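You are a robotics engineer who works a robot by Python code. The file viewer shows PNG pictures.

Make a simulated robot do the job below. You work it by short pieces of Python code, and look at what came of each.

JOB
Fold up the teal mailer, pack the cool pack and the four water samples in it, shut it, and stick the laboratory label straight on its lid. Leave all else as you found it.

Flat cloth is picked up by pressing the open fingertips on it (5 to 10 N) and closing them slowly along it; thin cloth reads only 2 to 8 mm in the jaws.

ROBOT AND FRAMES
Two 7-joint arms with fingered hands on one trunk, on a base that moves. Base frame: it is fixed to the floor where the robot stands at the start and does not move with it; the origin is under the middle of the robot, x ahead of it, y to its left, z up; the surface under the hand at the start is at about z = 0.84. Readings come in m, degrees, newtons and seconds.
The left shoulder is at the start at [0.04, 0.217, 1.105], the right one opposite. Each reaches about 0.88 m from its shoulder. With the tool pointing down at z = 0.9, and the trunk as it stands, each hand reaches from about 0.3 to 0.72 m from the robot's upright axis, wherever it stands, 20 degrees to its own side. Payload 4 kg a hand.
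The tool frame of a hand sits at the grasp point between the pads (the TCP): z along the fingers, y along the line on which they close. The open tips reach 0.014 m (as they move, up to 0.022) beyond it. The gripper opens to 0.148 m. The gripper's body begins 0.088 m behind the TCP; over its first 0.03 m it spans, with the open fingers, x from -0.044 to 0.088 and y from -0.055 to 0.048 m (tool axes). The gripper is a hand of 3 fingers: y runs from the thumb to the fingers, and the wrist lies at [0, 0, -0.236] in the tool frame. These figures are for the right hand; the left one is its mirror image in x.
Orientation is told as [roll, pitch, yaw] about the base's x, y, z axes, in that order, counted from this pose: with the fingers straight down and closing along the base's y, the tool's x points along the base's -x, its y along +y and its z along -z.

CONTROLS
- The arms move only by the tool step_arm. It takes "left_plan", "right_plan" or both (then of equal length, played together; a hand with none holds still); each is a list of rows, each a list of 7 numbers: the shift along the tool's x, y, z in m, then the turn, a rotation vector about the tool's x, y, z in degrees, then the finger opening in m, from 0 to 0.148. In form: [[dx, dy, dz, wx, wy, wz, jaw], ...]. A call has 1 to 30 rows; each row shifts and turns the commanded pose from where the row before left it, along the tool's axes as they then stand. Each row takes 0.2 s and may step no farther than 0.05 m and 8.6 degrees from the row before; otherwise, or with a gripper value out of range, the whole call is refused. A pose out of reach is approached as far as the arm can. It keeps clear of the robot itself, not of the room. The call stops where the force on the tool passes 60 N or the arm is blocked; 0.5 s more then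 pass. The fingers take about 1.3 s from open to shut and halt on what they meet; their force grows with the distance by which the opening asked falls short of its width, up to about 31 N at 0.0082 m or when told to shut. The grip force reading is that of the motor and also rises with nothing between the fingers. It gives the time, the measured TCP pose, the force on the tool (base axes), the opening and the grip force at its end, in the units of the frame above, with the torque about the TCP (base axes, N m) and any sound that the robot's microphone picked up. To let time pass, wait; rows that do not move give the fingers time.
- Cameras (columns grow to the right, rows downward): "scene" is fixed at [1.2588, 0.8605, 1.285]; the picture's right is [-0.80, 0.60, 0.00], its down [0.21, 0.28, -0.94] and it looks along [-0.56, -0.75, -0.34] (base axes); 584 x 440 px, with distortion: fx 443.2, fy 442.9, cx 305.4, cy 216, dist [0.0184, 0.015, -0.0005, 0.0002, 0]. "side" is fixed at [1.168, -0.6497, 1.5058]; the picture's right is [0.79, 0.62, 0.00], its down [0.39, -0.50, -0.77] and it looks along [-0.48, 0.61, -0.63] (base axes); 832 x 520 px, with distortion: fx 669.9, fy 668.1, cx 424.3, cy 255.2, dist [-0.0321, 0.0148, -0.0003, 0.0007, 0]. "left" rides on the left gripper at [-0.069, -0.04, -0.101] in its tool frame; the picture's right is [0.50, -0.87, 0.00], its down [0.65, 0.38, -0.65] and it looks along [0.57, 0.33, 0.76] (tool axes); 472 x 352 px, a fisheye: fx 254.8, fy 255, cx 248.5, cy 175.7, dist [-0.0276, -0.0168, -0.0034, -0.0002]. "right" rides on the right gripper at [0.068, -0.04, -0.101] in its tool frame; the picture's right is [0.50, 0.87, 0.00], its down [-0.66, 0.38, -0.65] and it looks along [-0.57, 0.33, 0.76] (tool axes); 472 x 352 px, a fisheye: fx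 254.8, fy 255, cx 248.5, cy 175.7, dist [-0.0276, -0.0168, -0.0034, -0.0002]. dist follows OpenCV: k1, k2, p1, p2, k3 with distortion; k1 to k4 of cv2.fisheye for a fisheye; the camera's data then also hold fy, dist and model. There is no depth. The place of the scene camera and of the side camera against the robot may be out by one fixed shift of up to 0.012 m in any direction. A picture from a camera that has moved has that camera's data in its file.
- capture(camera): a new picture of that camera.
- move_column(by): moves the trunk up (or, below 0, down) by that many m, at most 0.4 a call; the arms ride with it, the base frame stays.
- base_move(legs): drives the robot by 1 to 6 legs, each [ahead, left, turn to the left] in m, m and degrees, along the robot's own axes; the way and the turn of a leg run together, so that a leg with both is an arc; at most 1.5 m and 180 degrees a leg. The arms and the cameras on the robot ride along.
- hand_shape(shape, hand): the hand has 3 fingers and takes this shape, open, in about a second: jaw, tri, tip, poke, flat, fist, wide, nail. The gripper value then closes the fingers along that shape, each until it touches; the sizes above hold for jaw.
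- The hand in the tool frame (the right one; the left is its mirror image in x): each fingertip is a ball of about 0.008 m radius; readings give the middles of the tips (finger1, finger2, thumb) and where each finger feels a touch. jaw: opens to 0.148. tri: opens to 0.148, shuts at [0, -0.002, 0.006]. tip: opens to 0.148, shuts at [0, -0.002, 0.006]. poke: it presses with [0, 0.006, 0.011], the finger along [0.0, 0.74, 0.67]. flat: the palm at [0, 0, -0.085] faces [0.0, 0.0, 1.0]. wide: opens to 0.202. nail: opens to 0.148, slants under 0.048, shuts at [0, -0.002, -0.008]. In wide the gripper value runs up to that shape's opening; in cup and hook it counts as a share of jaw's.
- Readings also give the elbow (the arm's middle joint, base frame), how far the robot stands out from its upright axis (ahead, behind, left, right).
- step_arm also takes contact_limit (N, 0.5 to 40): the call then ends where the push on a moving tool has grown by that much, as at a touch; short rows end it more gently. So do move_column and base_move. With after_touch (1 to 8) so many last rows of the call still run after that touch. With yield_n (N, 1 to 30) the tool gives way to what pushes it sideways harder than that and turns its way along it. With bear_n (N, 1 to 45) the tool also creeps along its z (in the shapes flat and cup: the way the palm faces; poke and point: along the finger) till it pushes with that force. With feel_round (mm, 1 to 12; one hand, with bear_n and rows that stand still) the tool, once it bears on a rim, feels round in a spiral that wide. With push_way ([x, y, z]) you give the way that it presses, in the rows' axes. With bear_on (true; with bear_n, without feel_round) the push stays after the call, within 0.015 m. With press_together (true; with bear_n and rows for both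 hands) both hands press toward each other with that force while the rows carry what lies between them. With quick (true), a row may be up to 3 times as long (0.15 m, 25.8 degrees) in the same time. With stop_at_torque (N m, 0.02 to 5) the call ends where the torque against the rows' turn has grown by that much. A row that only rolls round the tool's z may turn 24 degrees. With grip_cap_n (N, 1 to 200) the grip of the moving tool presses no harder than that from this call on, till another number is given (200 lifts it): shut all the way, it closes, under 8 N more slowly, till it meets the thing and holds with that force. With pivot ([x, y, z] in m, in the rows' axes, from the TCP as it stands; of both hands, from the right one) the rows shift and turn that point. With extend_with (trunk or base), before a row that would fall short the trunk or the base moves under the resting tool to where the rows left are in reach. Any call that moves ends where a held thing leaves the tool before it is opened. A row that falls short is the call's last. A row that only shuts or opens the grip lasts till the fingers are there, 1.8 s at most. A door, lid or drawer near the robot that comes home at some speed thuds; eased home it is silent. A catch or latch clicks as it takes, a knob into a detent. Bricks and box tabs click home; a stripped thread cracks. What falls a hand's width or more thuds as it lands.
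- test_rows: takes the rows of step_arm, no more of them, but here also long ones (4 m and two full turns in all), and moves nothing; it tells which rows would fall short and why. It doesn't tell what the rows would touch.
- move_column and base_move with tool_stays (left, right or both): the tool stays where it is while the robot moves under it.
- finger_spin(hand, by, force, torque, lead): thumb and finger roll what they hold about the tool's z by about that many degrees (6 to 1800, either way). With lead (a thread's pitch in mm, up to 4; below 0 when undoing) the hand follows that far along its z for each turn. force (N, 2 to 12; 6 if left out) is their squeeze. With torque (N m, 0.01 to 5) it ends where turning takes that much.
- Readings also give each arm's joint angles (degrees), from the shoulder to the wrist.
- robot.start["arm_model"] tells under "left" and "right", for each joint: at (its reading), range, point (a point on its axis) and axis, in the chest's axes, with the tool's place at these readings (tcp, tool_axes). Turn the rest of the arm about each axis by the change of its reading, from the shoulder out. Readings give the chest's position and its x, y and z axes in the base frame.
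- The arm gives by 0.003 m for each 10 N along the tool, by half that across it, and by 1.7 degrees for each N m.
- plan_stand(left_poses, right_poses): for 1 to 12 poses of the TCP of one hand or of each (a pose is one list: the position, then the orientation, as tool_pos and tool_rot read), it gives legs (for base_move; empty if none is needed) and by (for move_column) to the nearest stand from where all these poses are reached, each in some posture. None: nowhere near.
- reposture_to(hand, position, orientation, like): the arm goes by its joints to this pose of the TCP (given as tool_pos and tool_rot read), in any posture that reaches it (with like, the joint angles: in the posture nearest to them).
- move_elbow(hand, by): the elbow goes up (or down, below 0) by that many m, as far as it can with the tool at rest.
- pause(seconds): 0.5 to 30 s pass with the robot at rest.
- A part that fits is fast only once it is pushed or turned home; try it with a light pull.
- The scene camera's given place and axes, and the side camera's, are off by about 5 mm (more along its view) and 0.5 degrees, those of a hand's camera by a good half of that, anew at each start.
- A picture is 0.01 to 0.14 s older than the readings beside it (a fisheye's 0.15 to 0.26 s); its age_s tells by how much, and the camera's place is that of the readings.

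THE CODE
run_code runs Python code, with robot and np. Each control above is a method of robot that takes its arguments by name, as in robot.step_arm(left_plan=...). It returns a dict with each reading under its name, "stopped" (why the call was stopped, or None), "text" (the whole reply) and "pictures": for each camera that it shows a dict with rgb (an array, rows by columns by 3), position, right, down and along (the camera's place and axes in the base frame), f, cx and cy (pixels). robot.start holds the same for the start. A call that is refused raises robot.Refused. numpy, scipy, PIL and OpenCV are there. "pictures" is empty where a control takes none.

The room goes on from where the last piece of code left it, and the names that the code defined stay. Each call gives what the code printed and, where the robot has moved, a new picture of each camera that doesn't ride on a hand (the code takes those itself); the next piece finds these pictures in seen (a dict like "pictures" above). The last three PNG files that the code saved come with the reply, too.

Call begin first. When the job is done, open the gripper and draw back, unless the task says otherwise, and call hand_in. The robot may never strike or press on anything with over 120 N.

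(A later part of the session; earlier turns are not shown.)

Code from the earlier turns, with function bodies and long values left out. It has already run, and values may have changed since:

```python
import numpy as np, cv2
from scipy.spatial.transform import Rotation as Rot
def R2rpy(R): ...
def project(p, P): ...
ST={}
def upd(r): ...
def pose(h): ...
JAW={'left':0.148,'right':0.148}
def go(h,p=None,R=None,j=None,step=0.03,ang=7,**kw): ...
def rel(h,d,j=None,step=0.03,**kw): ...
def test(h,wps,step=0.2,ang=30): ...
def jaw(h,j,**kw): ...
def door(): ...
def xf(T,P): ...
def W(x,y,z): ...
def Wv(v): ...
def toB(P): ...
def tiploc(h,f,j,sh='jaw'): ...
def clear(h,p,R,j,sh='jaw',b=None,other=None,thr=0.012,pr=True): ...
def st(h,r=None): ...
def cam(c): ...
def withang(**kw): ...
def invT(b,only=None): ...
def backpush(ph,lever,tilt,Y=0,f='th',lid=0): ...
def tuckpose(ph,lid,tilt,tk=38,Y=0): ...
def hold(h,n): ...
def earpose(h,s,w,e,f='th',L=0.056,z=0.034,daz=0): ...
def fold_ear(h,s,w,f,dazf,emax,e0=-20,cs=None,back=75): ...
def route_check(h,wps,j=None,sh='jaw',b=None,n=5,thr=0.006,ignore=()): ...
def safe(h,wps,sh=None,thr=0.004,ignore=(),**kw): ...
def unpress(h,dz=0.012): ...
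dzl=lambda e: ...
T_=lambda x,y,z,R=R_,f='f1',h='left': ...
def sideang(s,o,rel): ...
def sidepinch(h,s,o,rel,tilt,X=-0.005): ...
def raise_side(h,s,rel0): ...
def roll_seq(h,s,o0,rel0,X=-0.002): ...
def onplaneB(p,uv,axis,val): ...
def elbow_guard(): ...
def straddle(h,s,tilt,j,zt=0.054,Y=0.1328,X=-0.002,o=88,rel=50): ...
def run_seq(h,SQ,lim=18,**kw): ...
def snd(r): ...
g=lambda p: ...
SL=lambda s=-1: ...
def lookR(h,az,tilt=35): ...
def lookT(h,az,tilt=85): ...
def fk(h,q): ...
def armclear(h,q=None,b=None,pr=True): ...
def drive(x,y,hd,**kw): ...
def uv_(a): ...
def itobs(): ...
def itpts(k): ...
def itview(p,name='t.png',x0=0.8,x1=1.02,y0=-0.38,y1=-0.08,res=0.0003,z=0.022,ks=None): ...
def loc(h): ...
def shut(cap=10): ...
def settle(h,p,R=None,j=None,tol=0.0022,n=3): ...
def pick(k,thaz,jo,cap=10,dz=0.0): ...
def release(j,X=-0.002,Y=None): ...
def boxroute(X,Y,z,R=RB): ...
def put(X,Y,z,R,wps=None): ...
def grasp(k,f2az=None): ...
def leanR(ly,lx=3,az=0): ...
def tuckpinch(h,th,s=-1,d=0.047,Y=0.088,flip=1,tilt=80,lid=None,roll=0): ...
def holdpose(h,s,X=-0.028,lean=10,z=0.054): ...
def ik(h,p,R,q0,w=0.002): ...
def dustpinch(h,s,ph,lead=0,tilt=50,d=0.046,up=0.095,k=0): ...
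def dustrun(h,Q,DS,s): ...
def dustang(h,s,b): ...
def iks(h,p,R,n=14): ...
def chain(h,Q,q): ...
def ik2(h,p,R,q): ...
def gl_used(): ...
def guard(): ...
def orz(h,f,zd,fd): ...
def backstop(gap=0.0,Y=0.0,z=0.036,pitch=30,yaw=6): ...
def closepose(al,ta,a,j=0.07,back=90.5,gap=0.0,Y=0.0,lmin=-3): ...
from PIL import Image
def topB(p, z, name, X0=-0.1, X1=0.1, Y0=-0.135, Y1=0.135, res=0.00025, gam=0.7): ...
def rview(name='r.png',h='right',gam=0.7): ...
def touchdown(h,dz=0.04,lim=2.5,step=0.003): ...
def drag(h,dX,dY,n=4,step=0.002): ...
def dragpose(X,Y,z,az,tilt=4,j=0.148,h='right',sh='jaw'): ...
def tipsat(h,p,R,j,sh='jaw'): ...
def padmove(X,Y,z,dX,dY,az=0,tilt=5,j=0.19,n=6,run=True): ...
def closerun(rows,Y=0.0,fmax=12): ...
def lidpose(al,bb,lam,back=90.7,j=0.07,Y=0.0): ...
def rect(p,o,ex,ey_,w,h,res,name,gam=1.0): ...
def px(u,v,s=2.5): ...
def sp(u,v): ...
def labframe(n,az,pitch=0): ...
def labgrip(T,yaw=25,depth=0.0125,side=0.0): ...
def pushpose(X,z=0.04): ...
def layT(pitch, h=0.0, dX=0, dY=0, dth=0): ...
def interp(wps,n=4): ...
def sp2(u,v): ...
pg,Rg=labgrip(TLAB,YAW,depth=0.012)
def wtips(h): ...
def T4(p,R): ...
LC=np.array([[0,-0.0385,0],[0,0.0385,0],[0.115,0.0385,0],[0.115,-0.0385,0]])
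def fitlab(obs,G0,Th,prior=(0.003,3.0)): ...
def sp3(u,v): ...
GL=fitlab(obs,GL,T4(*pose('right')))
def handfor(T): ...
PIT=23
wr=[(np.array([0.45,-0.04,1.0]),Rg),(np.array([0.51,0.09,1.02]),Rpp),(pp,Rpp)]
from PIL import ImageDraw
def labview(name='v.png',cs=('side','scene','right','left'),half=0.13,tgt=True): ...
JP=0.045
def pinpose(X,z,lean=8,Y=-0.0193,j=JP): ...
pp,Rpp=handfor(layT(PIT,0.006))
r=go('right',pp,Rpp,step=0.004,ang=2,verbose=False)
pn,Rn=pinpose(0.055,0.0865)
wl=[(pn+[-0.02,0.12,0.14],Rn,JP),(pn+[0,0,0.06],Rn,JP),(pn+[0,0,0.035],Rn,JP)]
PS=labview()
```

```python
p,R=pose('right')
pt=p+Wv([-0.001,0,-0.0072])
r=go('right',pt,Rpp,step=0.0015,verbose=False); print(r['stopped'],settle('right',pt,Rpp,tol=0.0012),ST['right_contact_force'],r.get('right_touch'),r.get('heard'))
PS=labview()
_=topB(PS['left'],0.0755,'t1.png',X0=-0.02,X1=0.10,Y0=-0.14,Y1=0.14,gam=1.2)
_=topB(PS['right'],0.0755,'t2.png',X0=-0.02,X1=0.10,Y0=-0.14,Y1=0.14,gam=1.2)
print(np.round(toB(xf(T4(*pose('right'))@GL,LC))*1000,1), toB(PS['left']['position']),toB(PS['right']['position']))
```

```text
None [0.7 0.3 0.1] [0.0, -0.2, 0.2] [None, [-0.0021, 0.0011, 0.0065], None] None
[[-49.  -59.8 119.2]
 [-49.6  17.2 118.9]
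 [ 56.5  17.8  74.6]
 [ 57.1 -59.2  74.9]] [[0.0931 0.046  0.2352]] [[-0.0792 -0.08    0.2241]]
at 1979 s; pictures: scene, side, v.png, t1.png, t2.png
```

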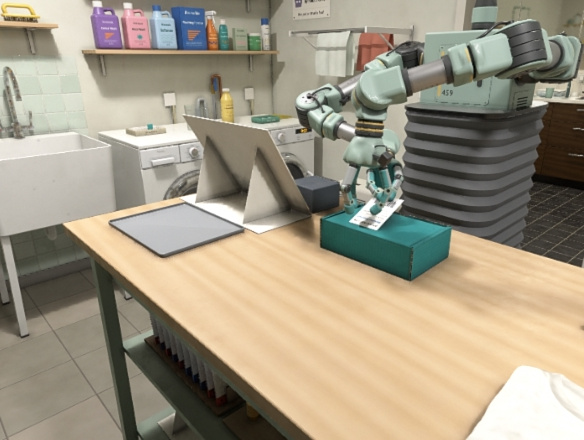

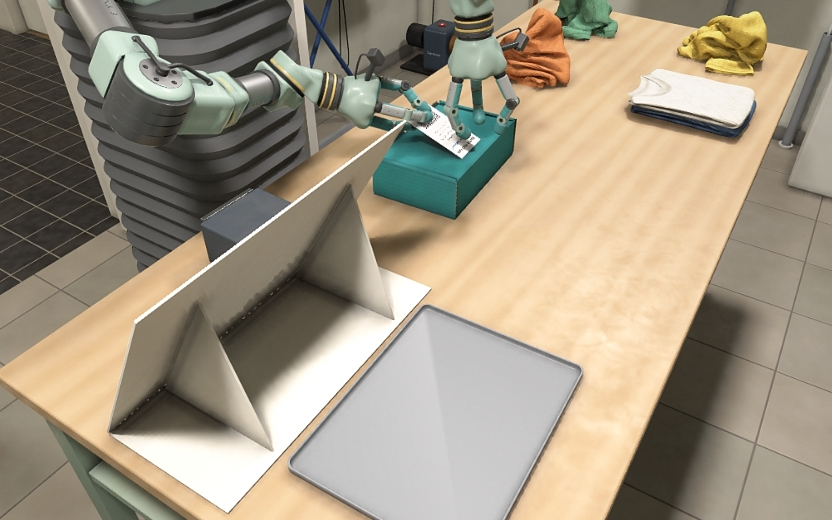

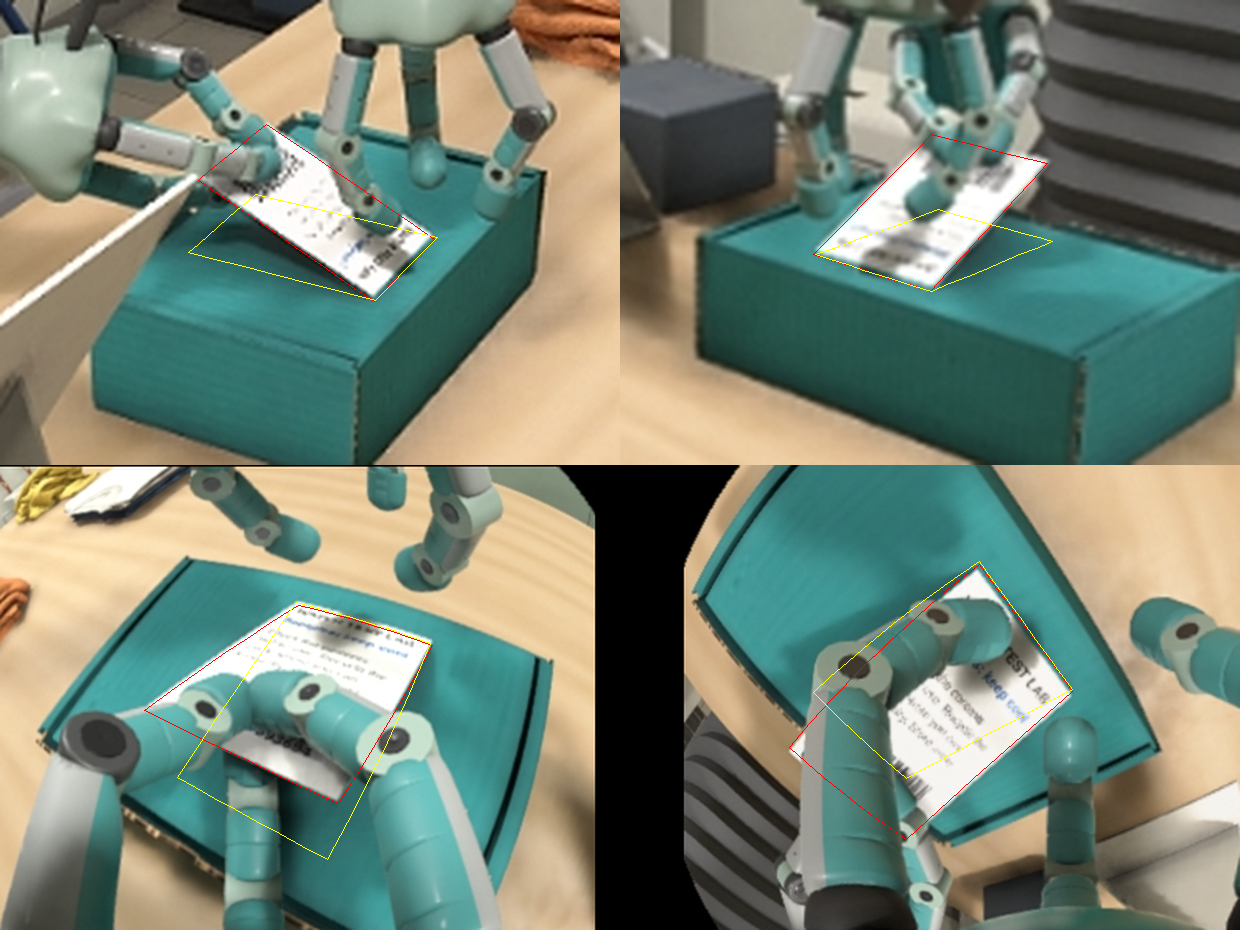

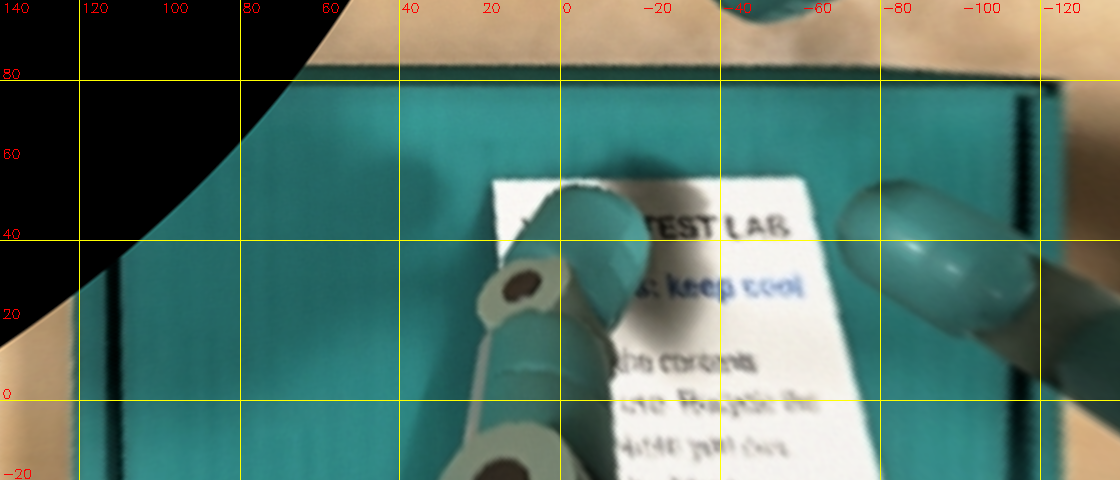

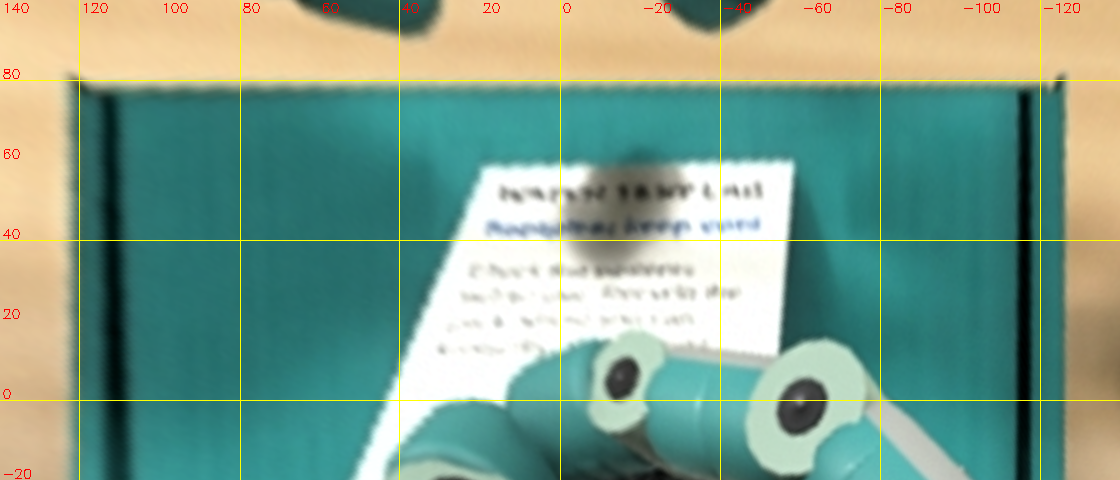

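```python
p,R=pose('right'); far=xf(T4(p,R)@GL,[0.115,0,0])[0]
Rz=Rot.from_euler('z',-0.5,degrees=True).as_matrix()
pt=far+Rz@(p-far)+Wv([0,0.0008,-0.003]); Rt=Rz@R
r=go('right',pt,Rt,step=0.001,verbose=False); print(r['stopped'],np.round((pt-pose('right')[0])*1000,1),ST['right_contact_force'],r.get('right_touch'),r.get('heard'))
PS=labview()
_=topB(PS['left'],0.0755,'t1.png',X0=-0.02,X1=0.10,Y0=-0.14,Y1=0.14,gam=1.2)
_=topB(PS['right'],0.0755,'t2.png',X0=-0.02,X1=0.10,Y0=-0.14,Y1=0.14,gam=1.2)
print(np.round(toB(xf(T4(*pose('right'))@GL,LC))*1000,1))
```

```text
None [-1.5 -0.7 -0.6] [0.8, 0.1, -0.8] [None, [-0.002, 0.0009, 0.0055], None] None
[[-47.8 -57.6 116.8]
 [-47.6  19.4 116.6]
 [ 58.4  19.   72. ]
 [ 58.2 -58.   72.2]]
at 1980 s; pictures: scene, side, v.png, t1.png, t2.png
```

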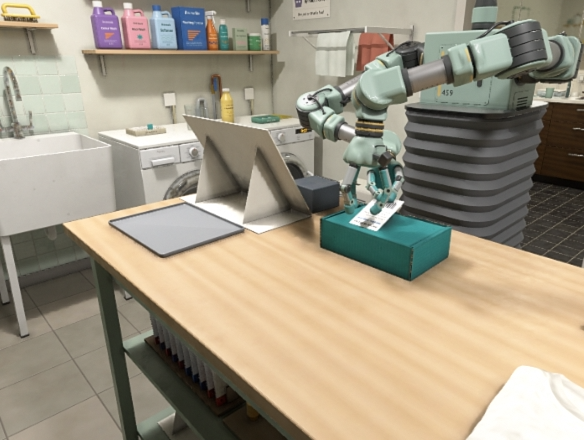

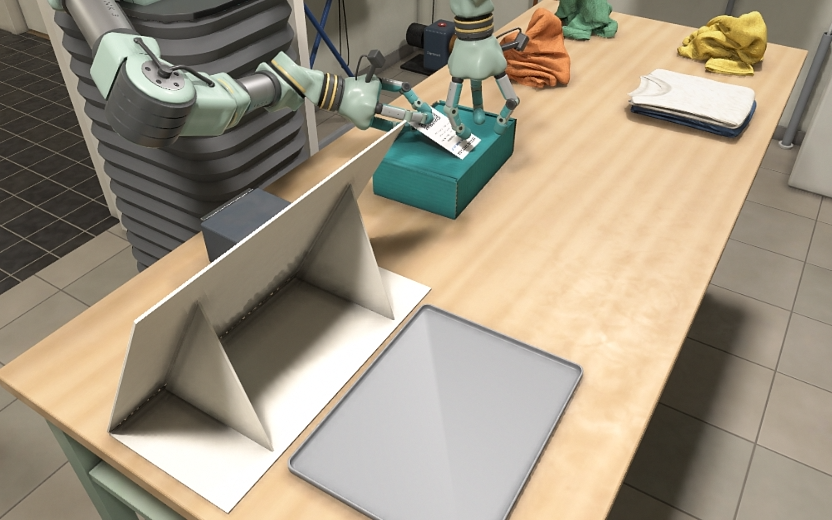

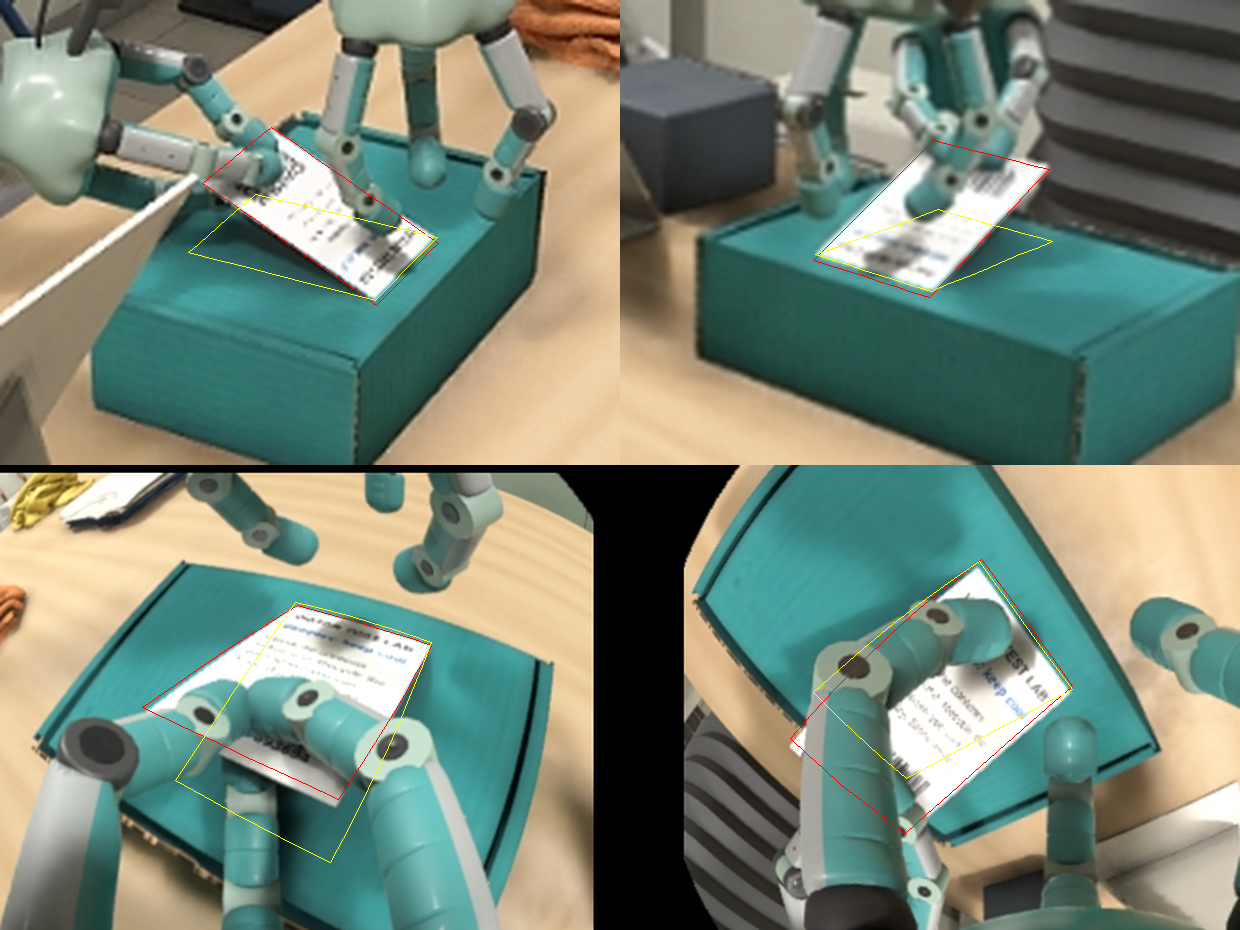

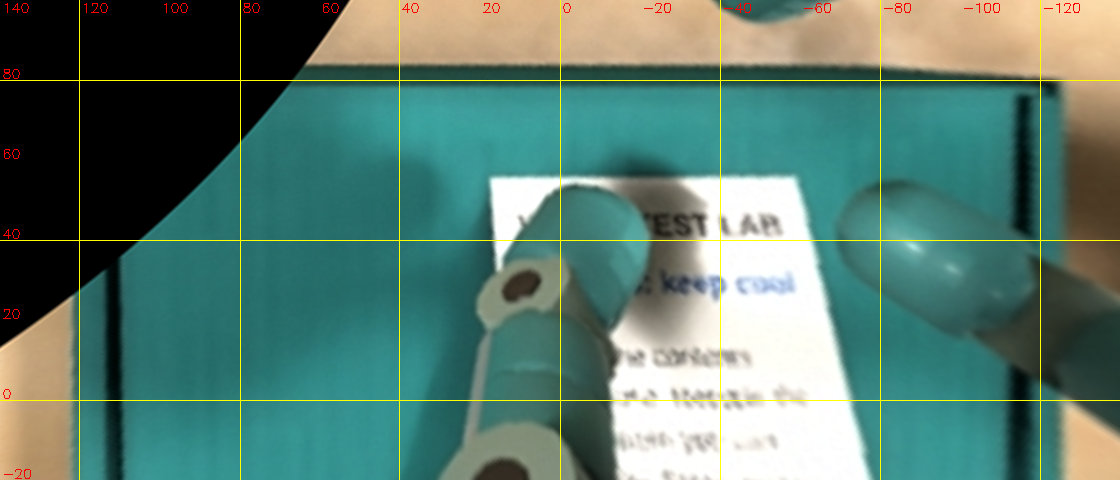

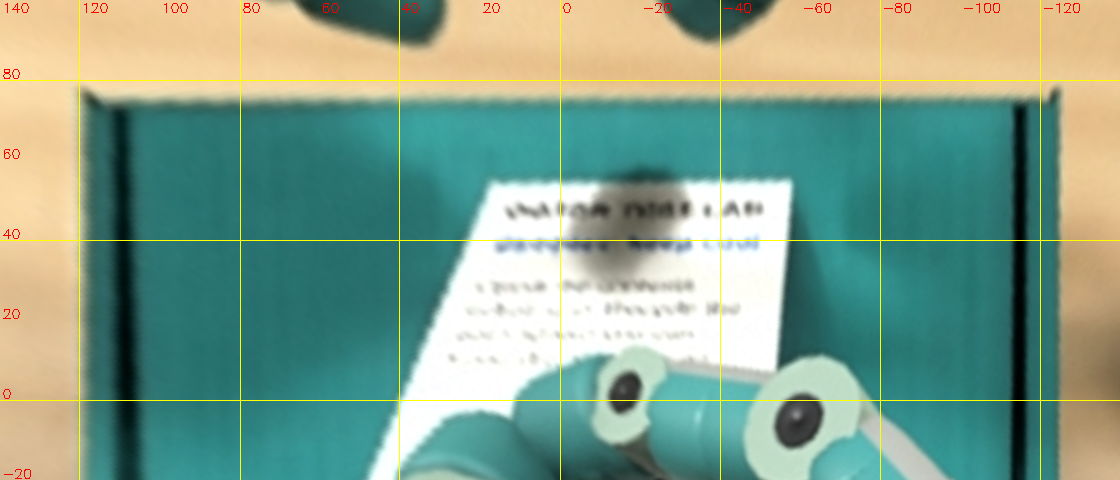

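```python
pn,Rn=pinpose(0.0525,0.096,Y=-0.0203)
r=go('left',pn,Rn,step=0.005,verbose=False,contact_limit=2); print(r['stopped'],settle('left',pn,Rn,tol=0.0012)); st('left')
r=rel('left',[0,0,-0.013],step=0.001,verbose=False,contact_limit=1.8); st('left',r); print(ST['right_contact_force'])
PS=labview()
```

```text
None [1.9 1.3 0.9]
left tips [[50.8, 4.5, 96.1], [50.2, -47.4, 95.3], [96.1, -20.9, 101.7]] F [-0.1, -0.6, 0.2] touch None
STOP: stopped in row 12 (left hand): the force on the tool changed by as much as was asked; the commanded pose now l
left tips [[52.7, 3.6, 89.6], [51.7, -48.0, 89.6], [97.5, -21.5, 96.1]] F [0.2, -0.3, 0.5] touch [[50.4, 1.6, 80.5], None, None]
[0.5, 0.1, -0.1]
at 1986 s; pictures: scene, side, v.png
```

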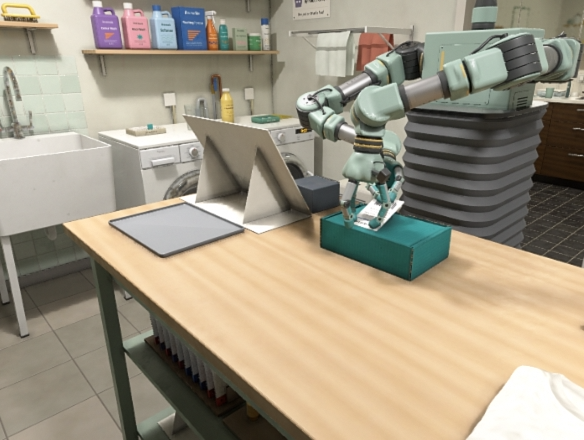

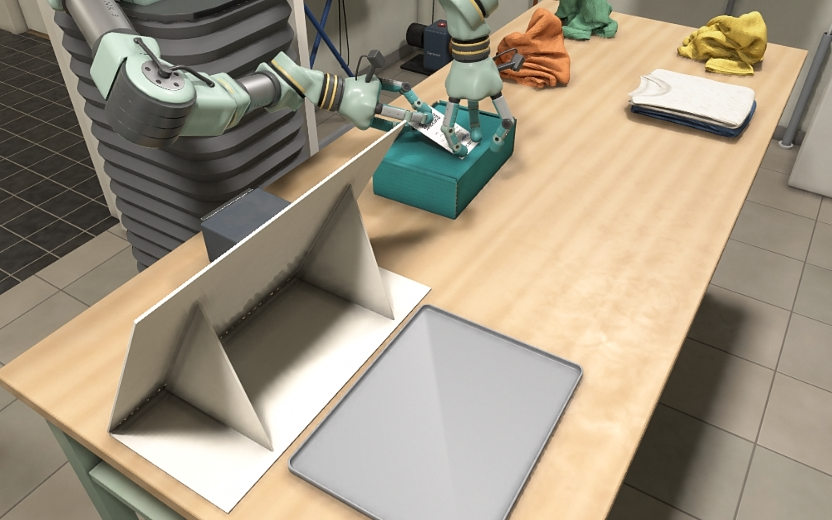

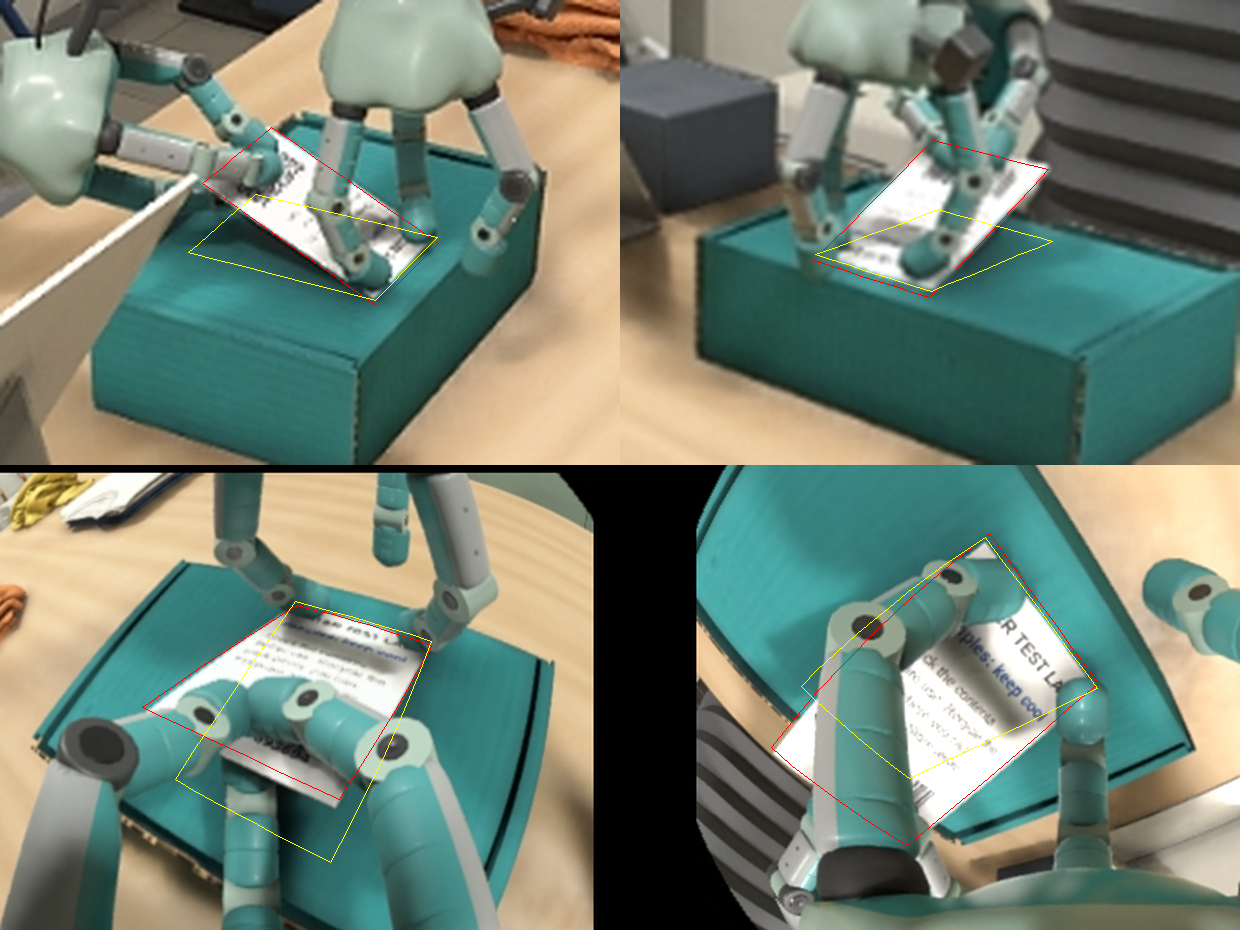

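```python
guard()
way=[float(x) for x in pose('left')[1].T@[0,0,-1.]]
r=upd(robot.step_arm(left_plan=[[0,0,0,0,0,0,JAW['left']]]*8,bear_n=2.5,bear_on=True,push_way=way)); st('left',r); print(ST['right_contact_force'])
p,R=pose('right'); tip0=toB(wtips('right')[1])[0]; print(tip0)
def lowpose(tip,pitch,j):
    hd=toB(p+R[:,2])[0]-toB(p)[0]; hd[2]=0; hd/=np.linalg.norm(hd); c_,s_=np.cos(np.radians(pitch)),np.sin(np.radians(pitch))
    Rq=orz('right','f2',Wv(hd*c_+[0,0,-s_]),[0,0,-1.]); return W(*tip)-Rq@np.array(tiploc('right','f2',j)),Rq
S1=lowpose(tip0+[0,0,-0.004],30,0.022); S2=lowpose(tip0+[0,0,-0.010],42,0.03); S3=lowpose(np.array([tip0[0]-0.003,tip0[1],0.0845]),42,0.03); S4=lowpose(np.array([tip0[0]-0.036,tip0[1],0.0865]),42,0.03)
for S_,j_ in ((S1,0.022),(S2,0.03),(S3,0.03),(S4,0.03)): print(tipsat('right',*S_,j_),end=' '); clear('right',*S_,j_,thr=0.02)
test('right',[S1,S2,S3,S4],step=0.02,ang=8)
```

```text
left tips [[51.5, 6.1, 88.9], [50.9, -47.2, 88.5], [96.7, -20.8, 95.0]] F [0.6, -0.0, 2.8] touch [[48.1, 2.8, 79.3], [48.9, -43.6, 79.3], None]
[-1.0, 0.7, 0.1]
[-0.0382 -0.0176  0.1077]
[[-18.0, -22.0, 127.0], [-38.0, -18.0, 104.0], [-37.0, 3.0, 127.0]]   clear front:12(f2p) lid:16(f2p) tuck:16(f2p) other:36(f1p/f2p)
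[[-8.0, -19.0, 123.0], [-38.0, -18.0, 98.0], [-32.0, 12.0, 123.0]]   clear front:18(f2p) lid:17(f2d) other:21(f1p/f2p)
[[-11.0, -19.0, 110.0], [-41.0, -18.0, 85.0], [-35.0, 12.0, 110.0]]   clear front:5(f2p) lid:4(f2d) tuck:9(f2m) other:24(f1p/f2p)
[[-44.0, -19.0, 112.0], [-74.0, -18.0, 87.0], [-68.0, 12.0, 112.0]]   clear front:4(f2d) lid:7(f2d) tuck:7(f2d)
right test: every row is in reach
right fingertips at the last pose, as now bent (base frame): [[0.504, 0.187, 0.946], [0.495, 0.185, 0.936], [0.495, 0.194, 0.946]]
at 1988 s; pictures: scene, side
```

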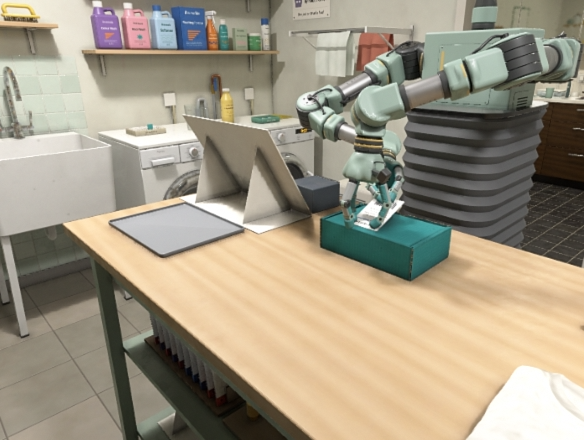

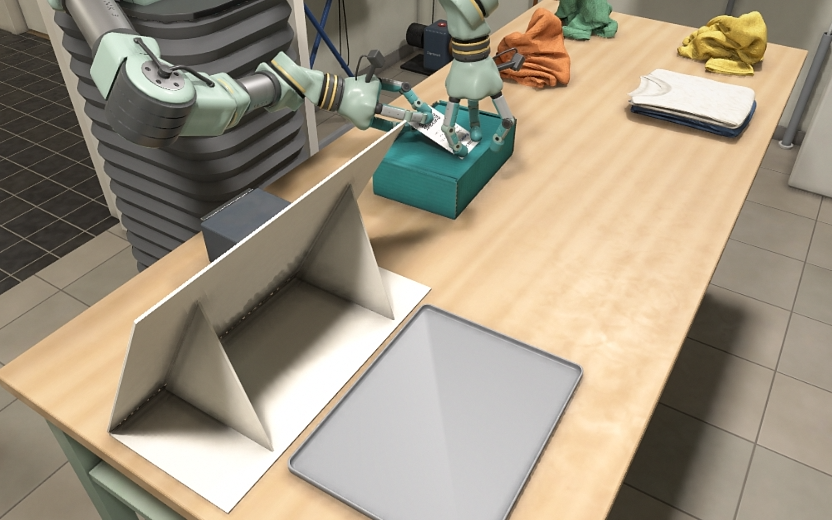

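```python
r=jaw('right',0.014); st('right',r); st('left')
r=go('right',*S1,0.022,step=0.002,ang=2,verbose=False); st('right',r)
PS=labview('v0.png')
r=go('right',*S2,0.03,step=0.002,ang=2,verbose=False); st('right',r)
r=go('right',*S3,0.03,step=0.002,ang=2,verbose=False,contact_limit=3); st('right',r); st('left')
PS=labview()
```

```text
left_touch [[-0.0242, 0.0199, 0.0148], [0.023, 0.0184, 0.0143], None]
right pos [0.5244, 0.1796, 0.9563] rot [-63.2, 41.7, 155.7] F [-0.2, 0.5, 0.1] w 0.015 g 0.1
right tips [[-24.1, -28.4, 118.0], [-40.8, -18.2, 100.6], [-37.8, -7.6, 124.2]] F [-0.1, 0.5, 0.1] touch None
left tips [[49.5, 5.2, 88.6], [49.3, -47.5, 88.9], [96.1, -21.0, 95.1]] F [0.6, -0.2, 2.6] touch None
right tips [[-17.2, -21.9, 129.0], [-39.0, -16.9, 103.3], [-37.5, 4.4, 128.3]] F [0.1, -0.0, 0.6] touch None
right tips [[-7.7, -19.2, 122.7], [-38.1, -17.2, 97.1], [-31.7, 12.1, 122.6]] F [0.2, -0.1, 0.0] touch None
right tips [[-12.8, -21.1, 109.7], [-43.0, -19.3, 83.8], [-36.8, 10.2, 109.1]] F [-0.5, 0.1, 1.2] touch [None, [-60.8, -32.3, 72.9], None]
left tips [[53.7, 6.3, 87.6], [52.8, -46.3, 86.7], [98.2, -20.3, 93.3]] F [-0.3, -0.9, 1.4] touch None
at 1997 s; pictures: scene, side, v0.png, v.png
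```

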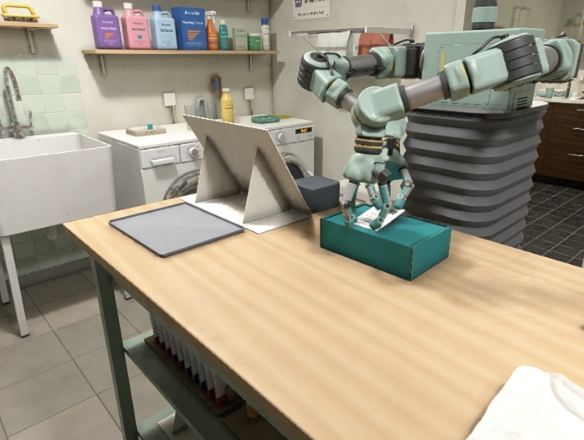

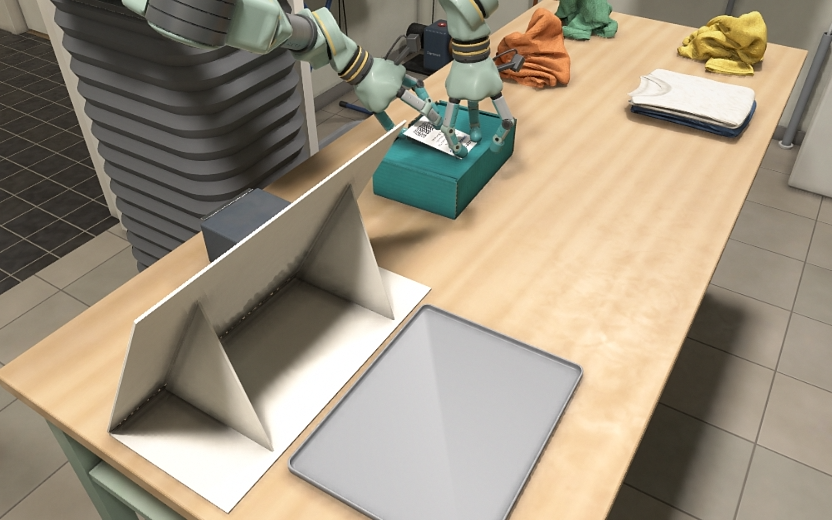

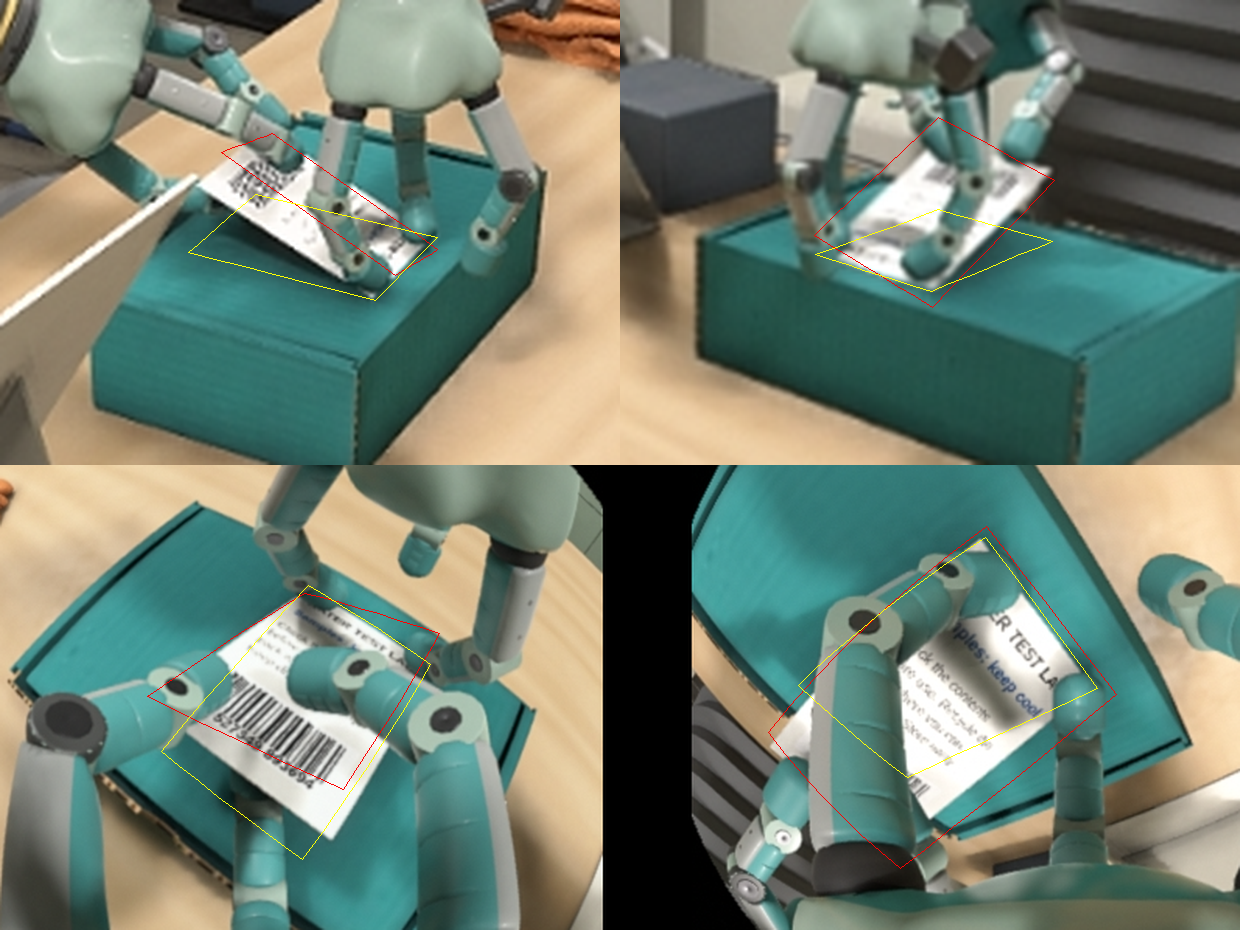

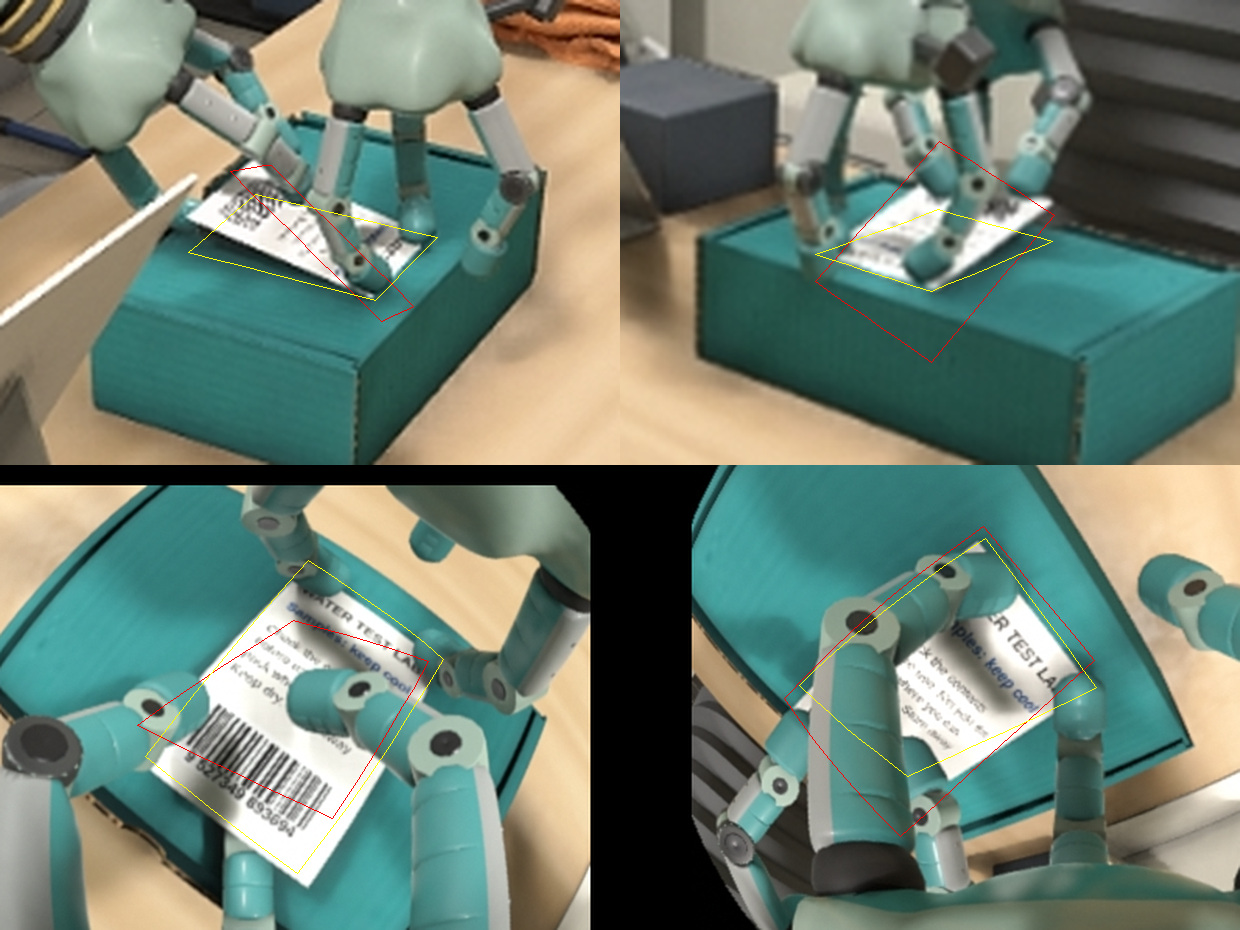

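```python
p_,R_=pose('right')
r=go('right',p_+Wv([-0.004,0,0.003]),S3[1],step=0.0015,verbose=False); st('right',r)
r=go('right',p_+Wv([-0.034,0,0.0035]),S3[1],step=0.0015,verbose=False); st('right',r); st('left')
r=go('right',p_+Wv([-0.06,-0.01,0.035]),S3[1],step=0.005,verbose=False); st('right',r)
PS=labview(tgt=True)
_=topB(PS['right'],0.0735,'t2.png',X0=-0.10,X1=0.10,Y0=-0.14,Y1=0.14,gam=1.2)
```

```text
right tips [[-15.2, -21.1, 112.9], [-45.6, -19.1, 87.2], [-39.3, 10.2, 112.7]] F [-0.5, -0.2, -0.3] touch None
right tips [[-45.3, -19.9, 111.8], [-75.5, -18.1, 86.1], [-69.4, 11.3, 111.4]] F [0.3, -0.1, -0.2] touch None
left tips [[50.8, 5.1, 85.5], [51.8, -46.7, 85.1], [96.5, -20.5, 92.1]] F [-0.9, -0.5, 2.4] touch None
right tips [[-74.4, -31.3, 144.9], [-104.7, -29.5, 119.2], [-98.5, -0.0, 144.5]] F [0.3, 1.1, 0.6] touch None
at 2005 s; pictures: scene, side, v.png, t2.png
```

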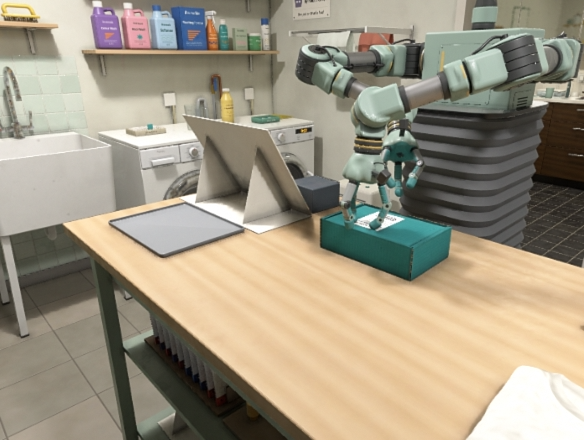

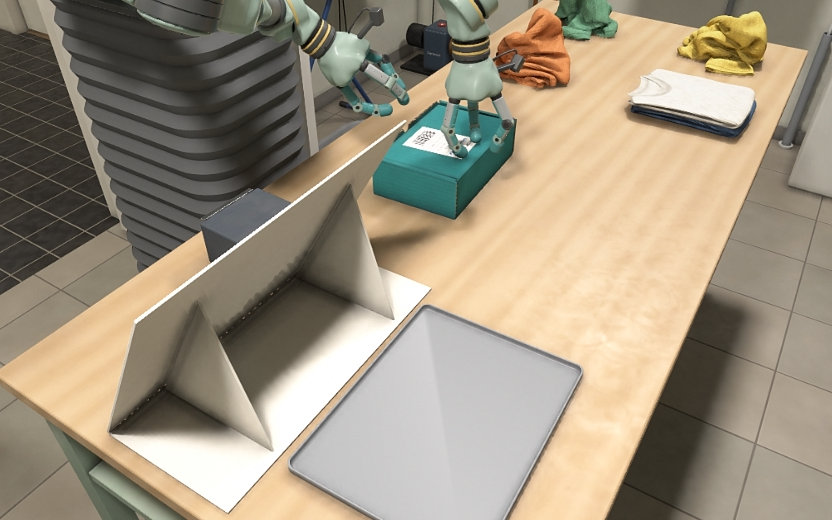

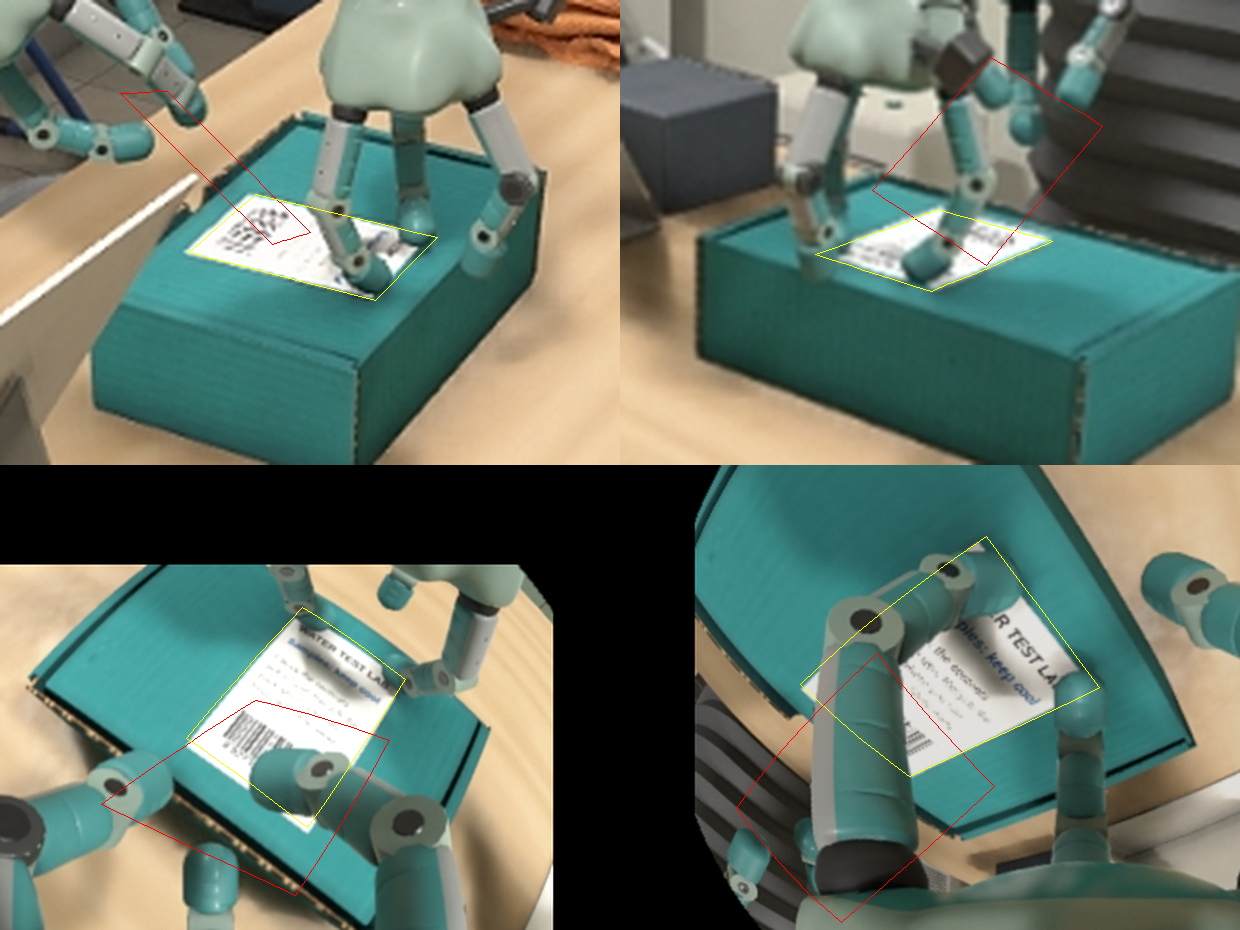

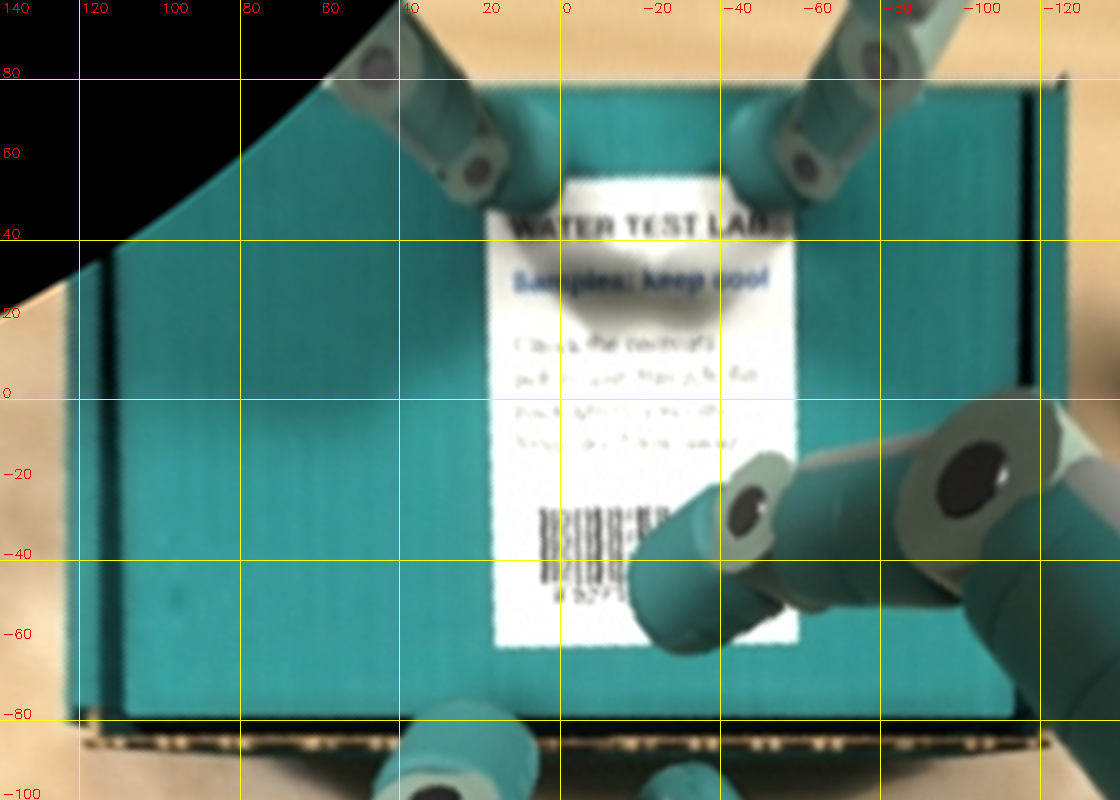

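```python
guard()
p_,R_=pose('right')
r=go('right',p_+Wv([-0.0,-0.10,0.04]),R_,step=0.012,verbose=False); print(r['stopped'],ST['right_joint angles']); armclear('right')
def bear(h,n,rows=10):
    way=[float(x) for x in pose(h)[1].T@[0,0,-1.]]
    r=upd(robot.step_arm(**{h+'_plan':[[0,0,0,0,0,0,JAW[h]]]*rows},bear_n=n,push_way=way)); st(h,r); return r
bear('left',9,12)
r=rel('left',[0,0,0.012],step=0.003,verbose=False)
for X_ in (-0.018,-0.050):
    pn,Rn=pinpose(X_,0.0735+X_*0.03+0.016,lean=-1.7,Y=-0.0205)
    r=go('left',pn,Rn,step=0.008,ang=3,verbose=False)
    r=rel('left',[0,0,-0.012],step=0.0015,verbose=False,contact_limit=2.5); st('left',r)
    bear('left',11,12)
    r=rel('left',[0,0,0.012],step=0.003,verbose=False)
PS=labview()
```

```text
None [99.7, 36.1, -120.8, 137.4, 40.0, -64.3, -132.8]
  arm right {}
left tips [[51.3, 4.5, 85.5], [52.1, -47.1, 84.7], [96.9, -20.9, 91.7]] F [0.1, 0.1, 8.4] touch [[48.1, 1.4, 75.6], [48.3, -44.5, 75.3], None]
STOP: stopped in row 5 (left hand): the force on the tool changed by as much as was asked; the commanded pose now li
left tips [[-17.7, 7.6, 84.2], [-17.9, -46.1, 85.5], [27.3, -18.6, 84.5]] F [-0.7, 0.1, 0.9] touch [None, None, [30.1, -20.4, 74.9]]
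left tips [[-16.9, 7.4, 84.8], [-16.1, -46.9, 84.7], [28.9, -19.1, 84.3]] F [-1.1, 1.9, 11.9] touch [None, None, [30.7, -20.3, 76.1]]
STOP: stopped in row 5 (left hand): the force on the tool changed by as much as was asked; the commanded pose now li
left tips [[-49.6, 7.1, 85.2], [-49.0, -47.2, 85.3], [-3.8, -19.8, 83.7]] F [0.1, -0.0, 0.8] touch [None, None, [-1.3, -18.8, 74.4]]
left tips [[-50.1, 7.9, 84.6], [-49.4, -46.4, 84.8], [-4.2, -18.8, 83.9]] F [-0.7, 2.9, 11.4] touch [None, None, [-2.4, -18.1, 74.6]]
at 2027 s; pictures: scene, side, v.png
```

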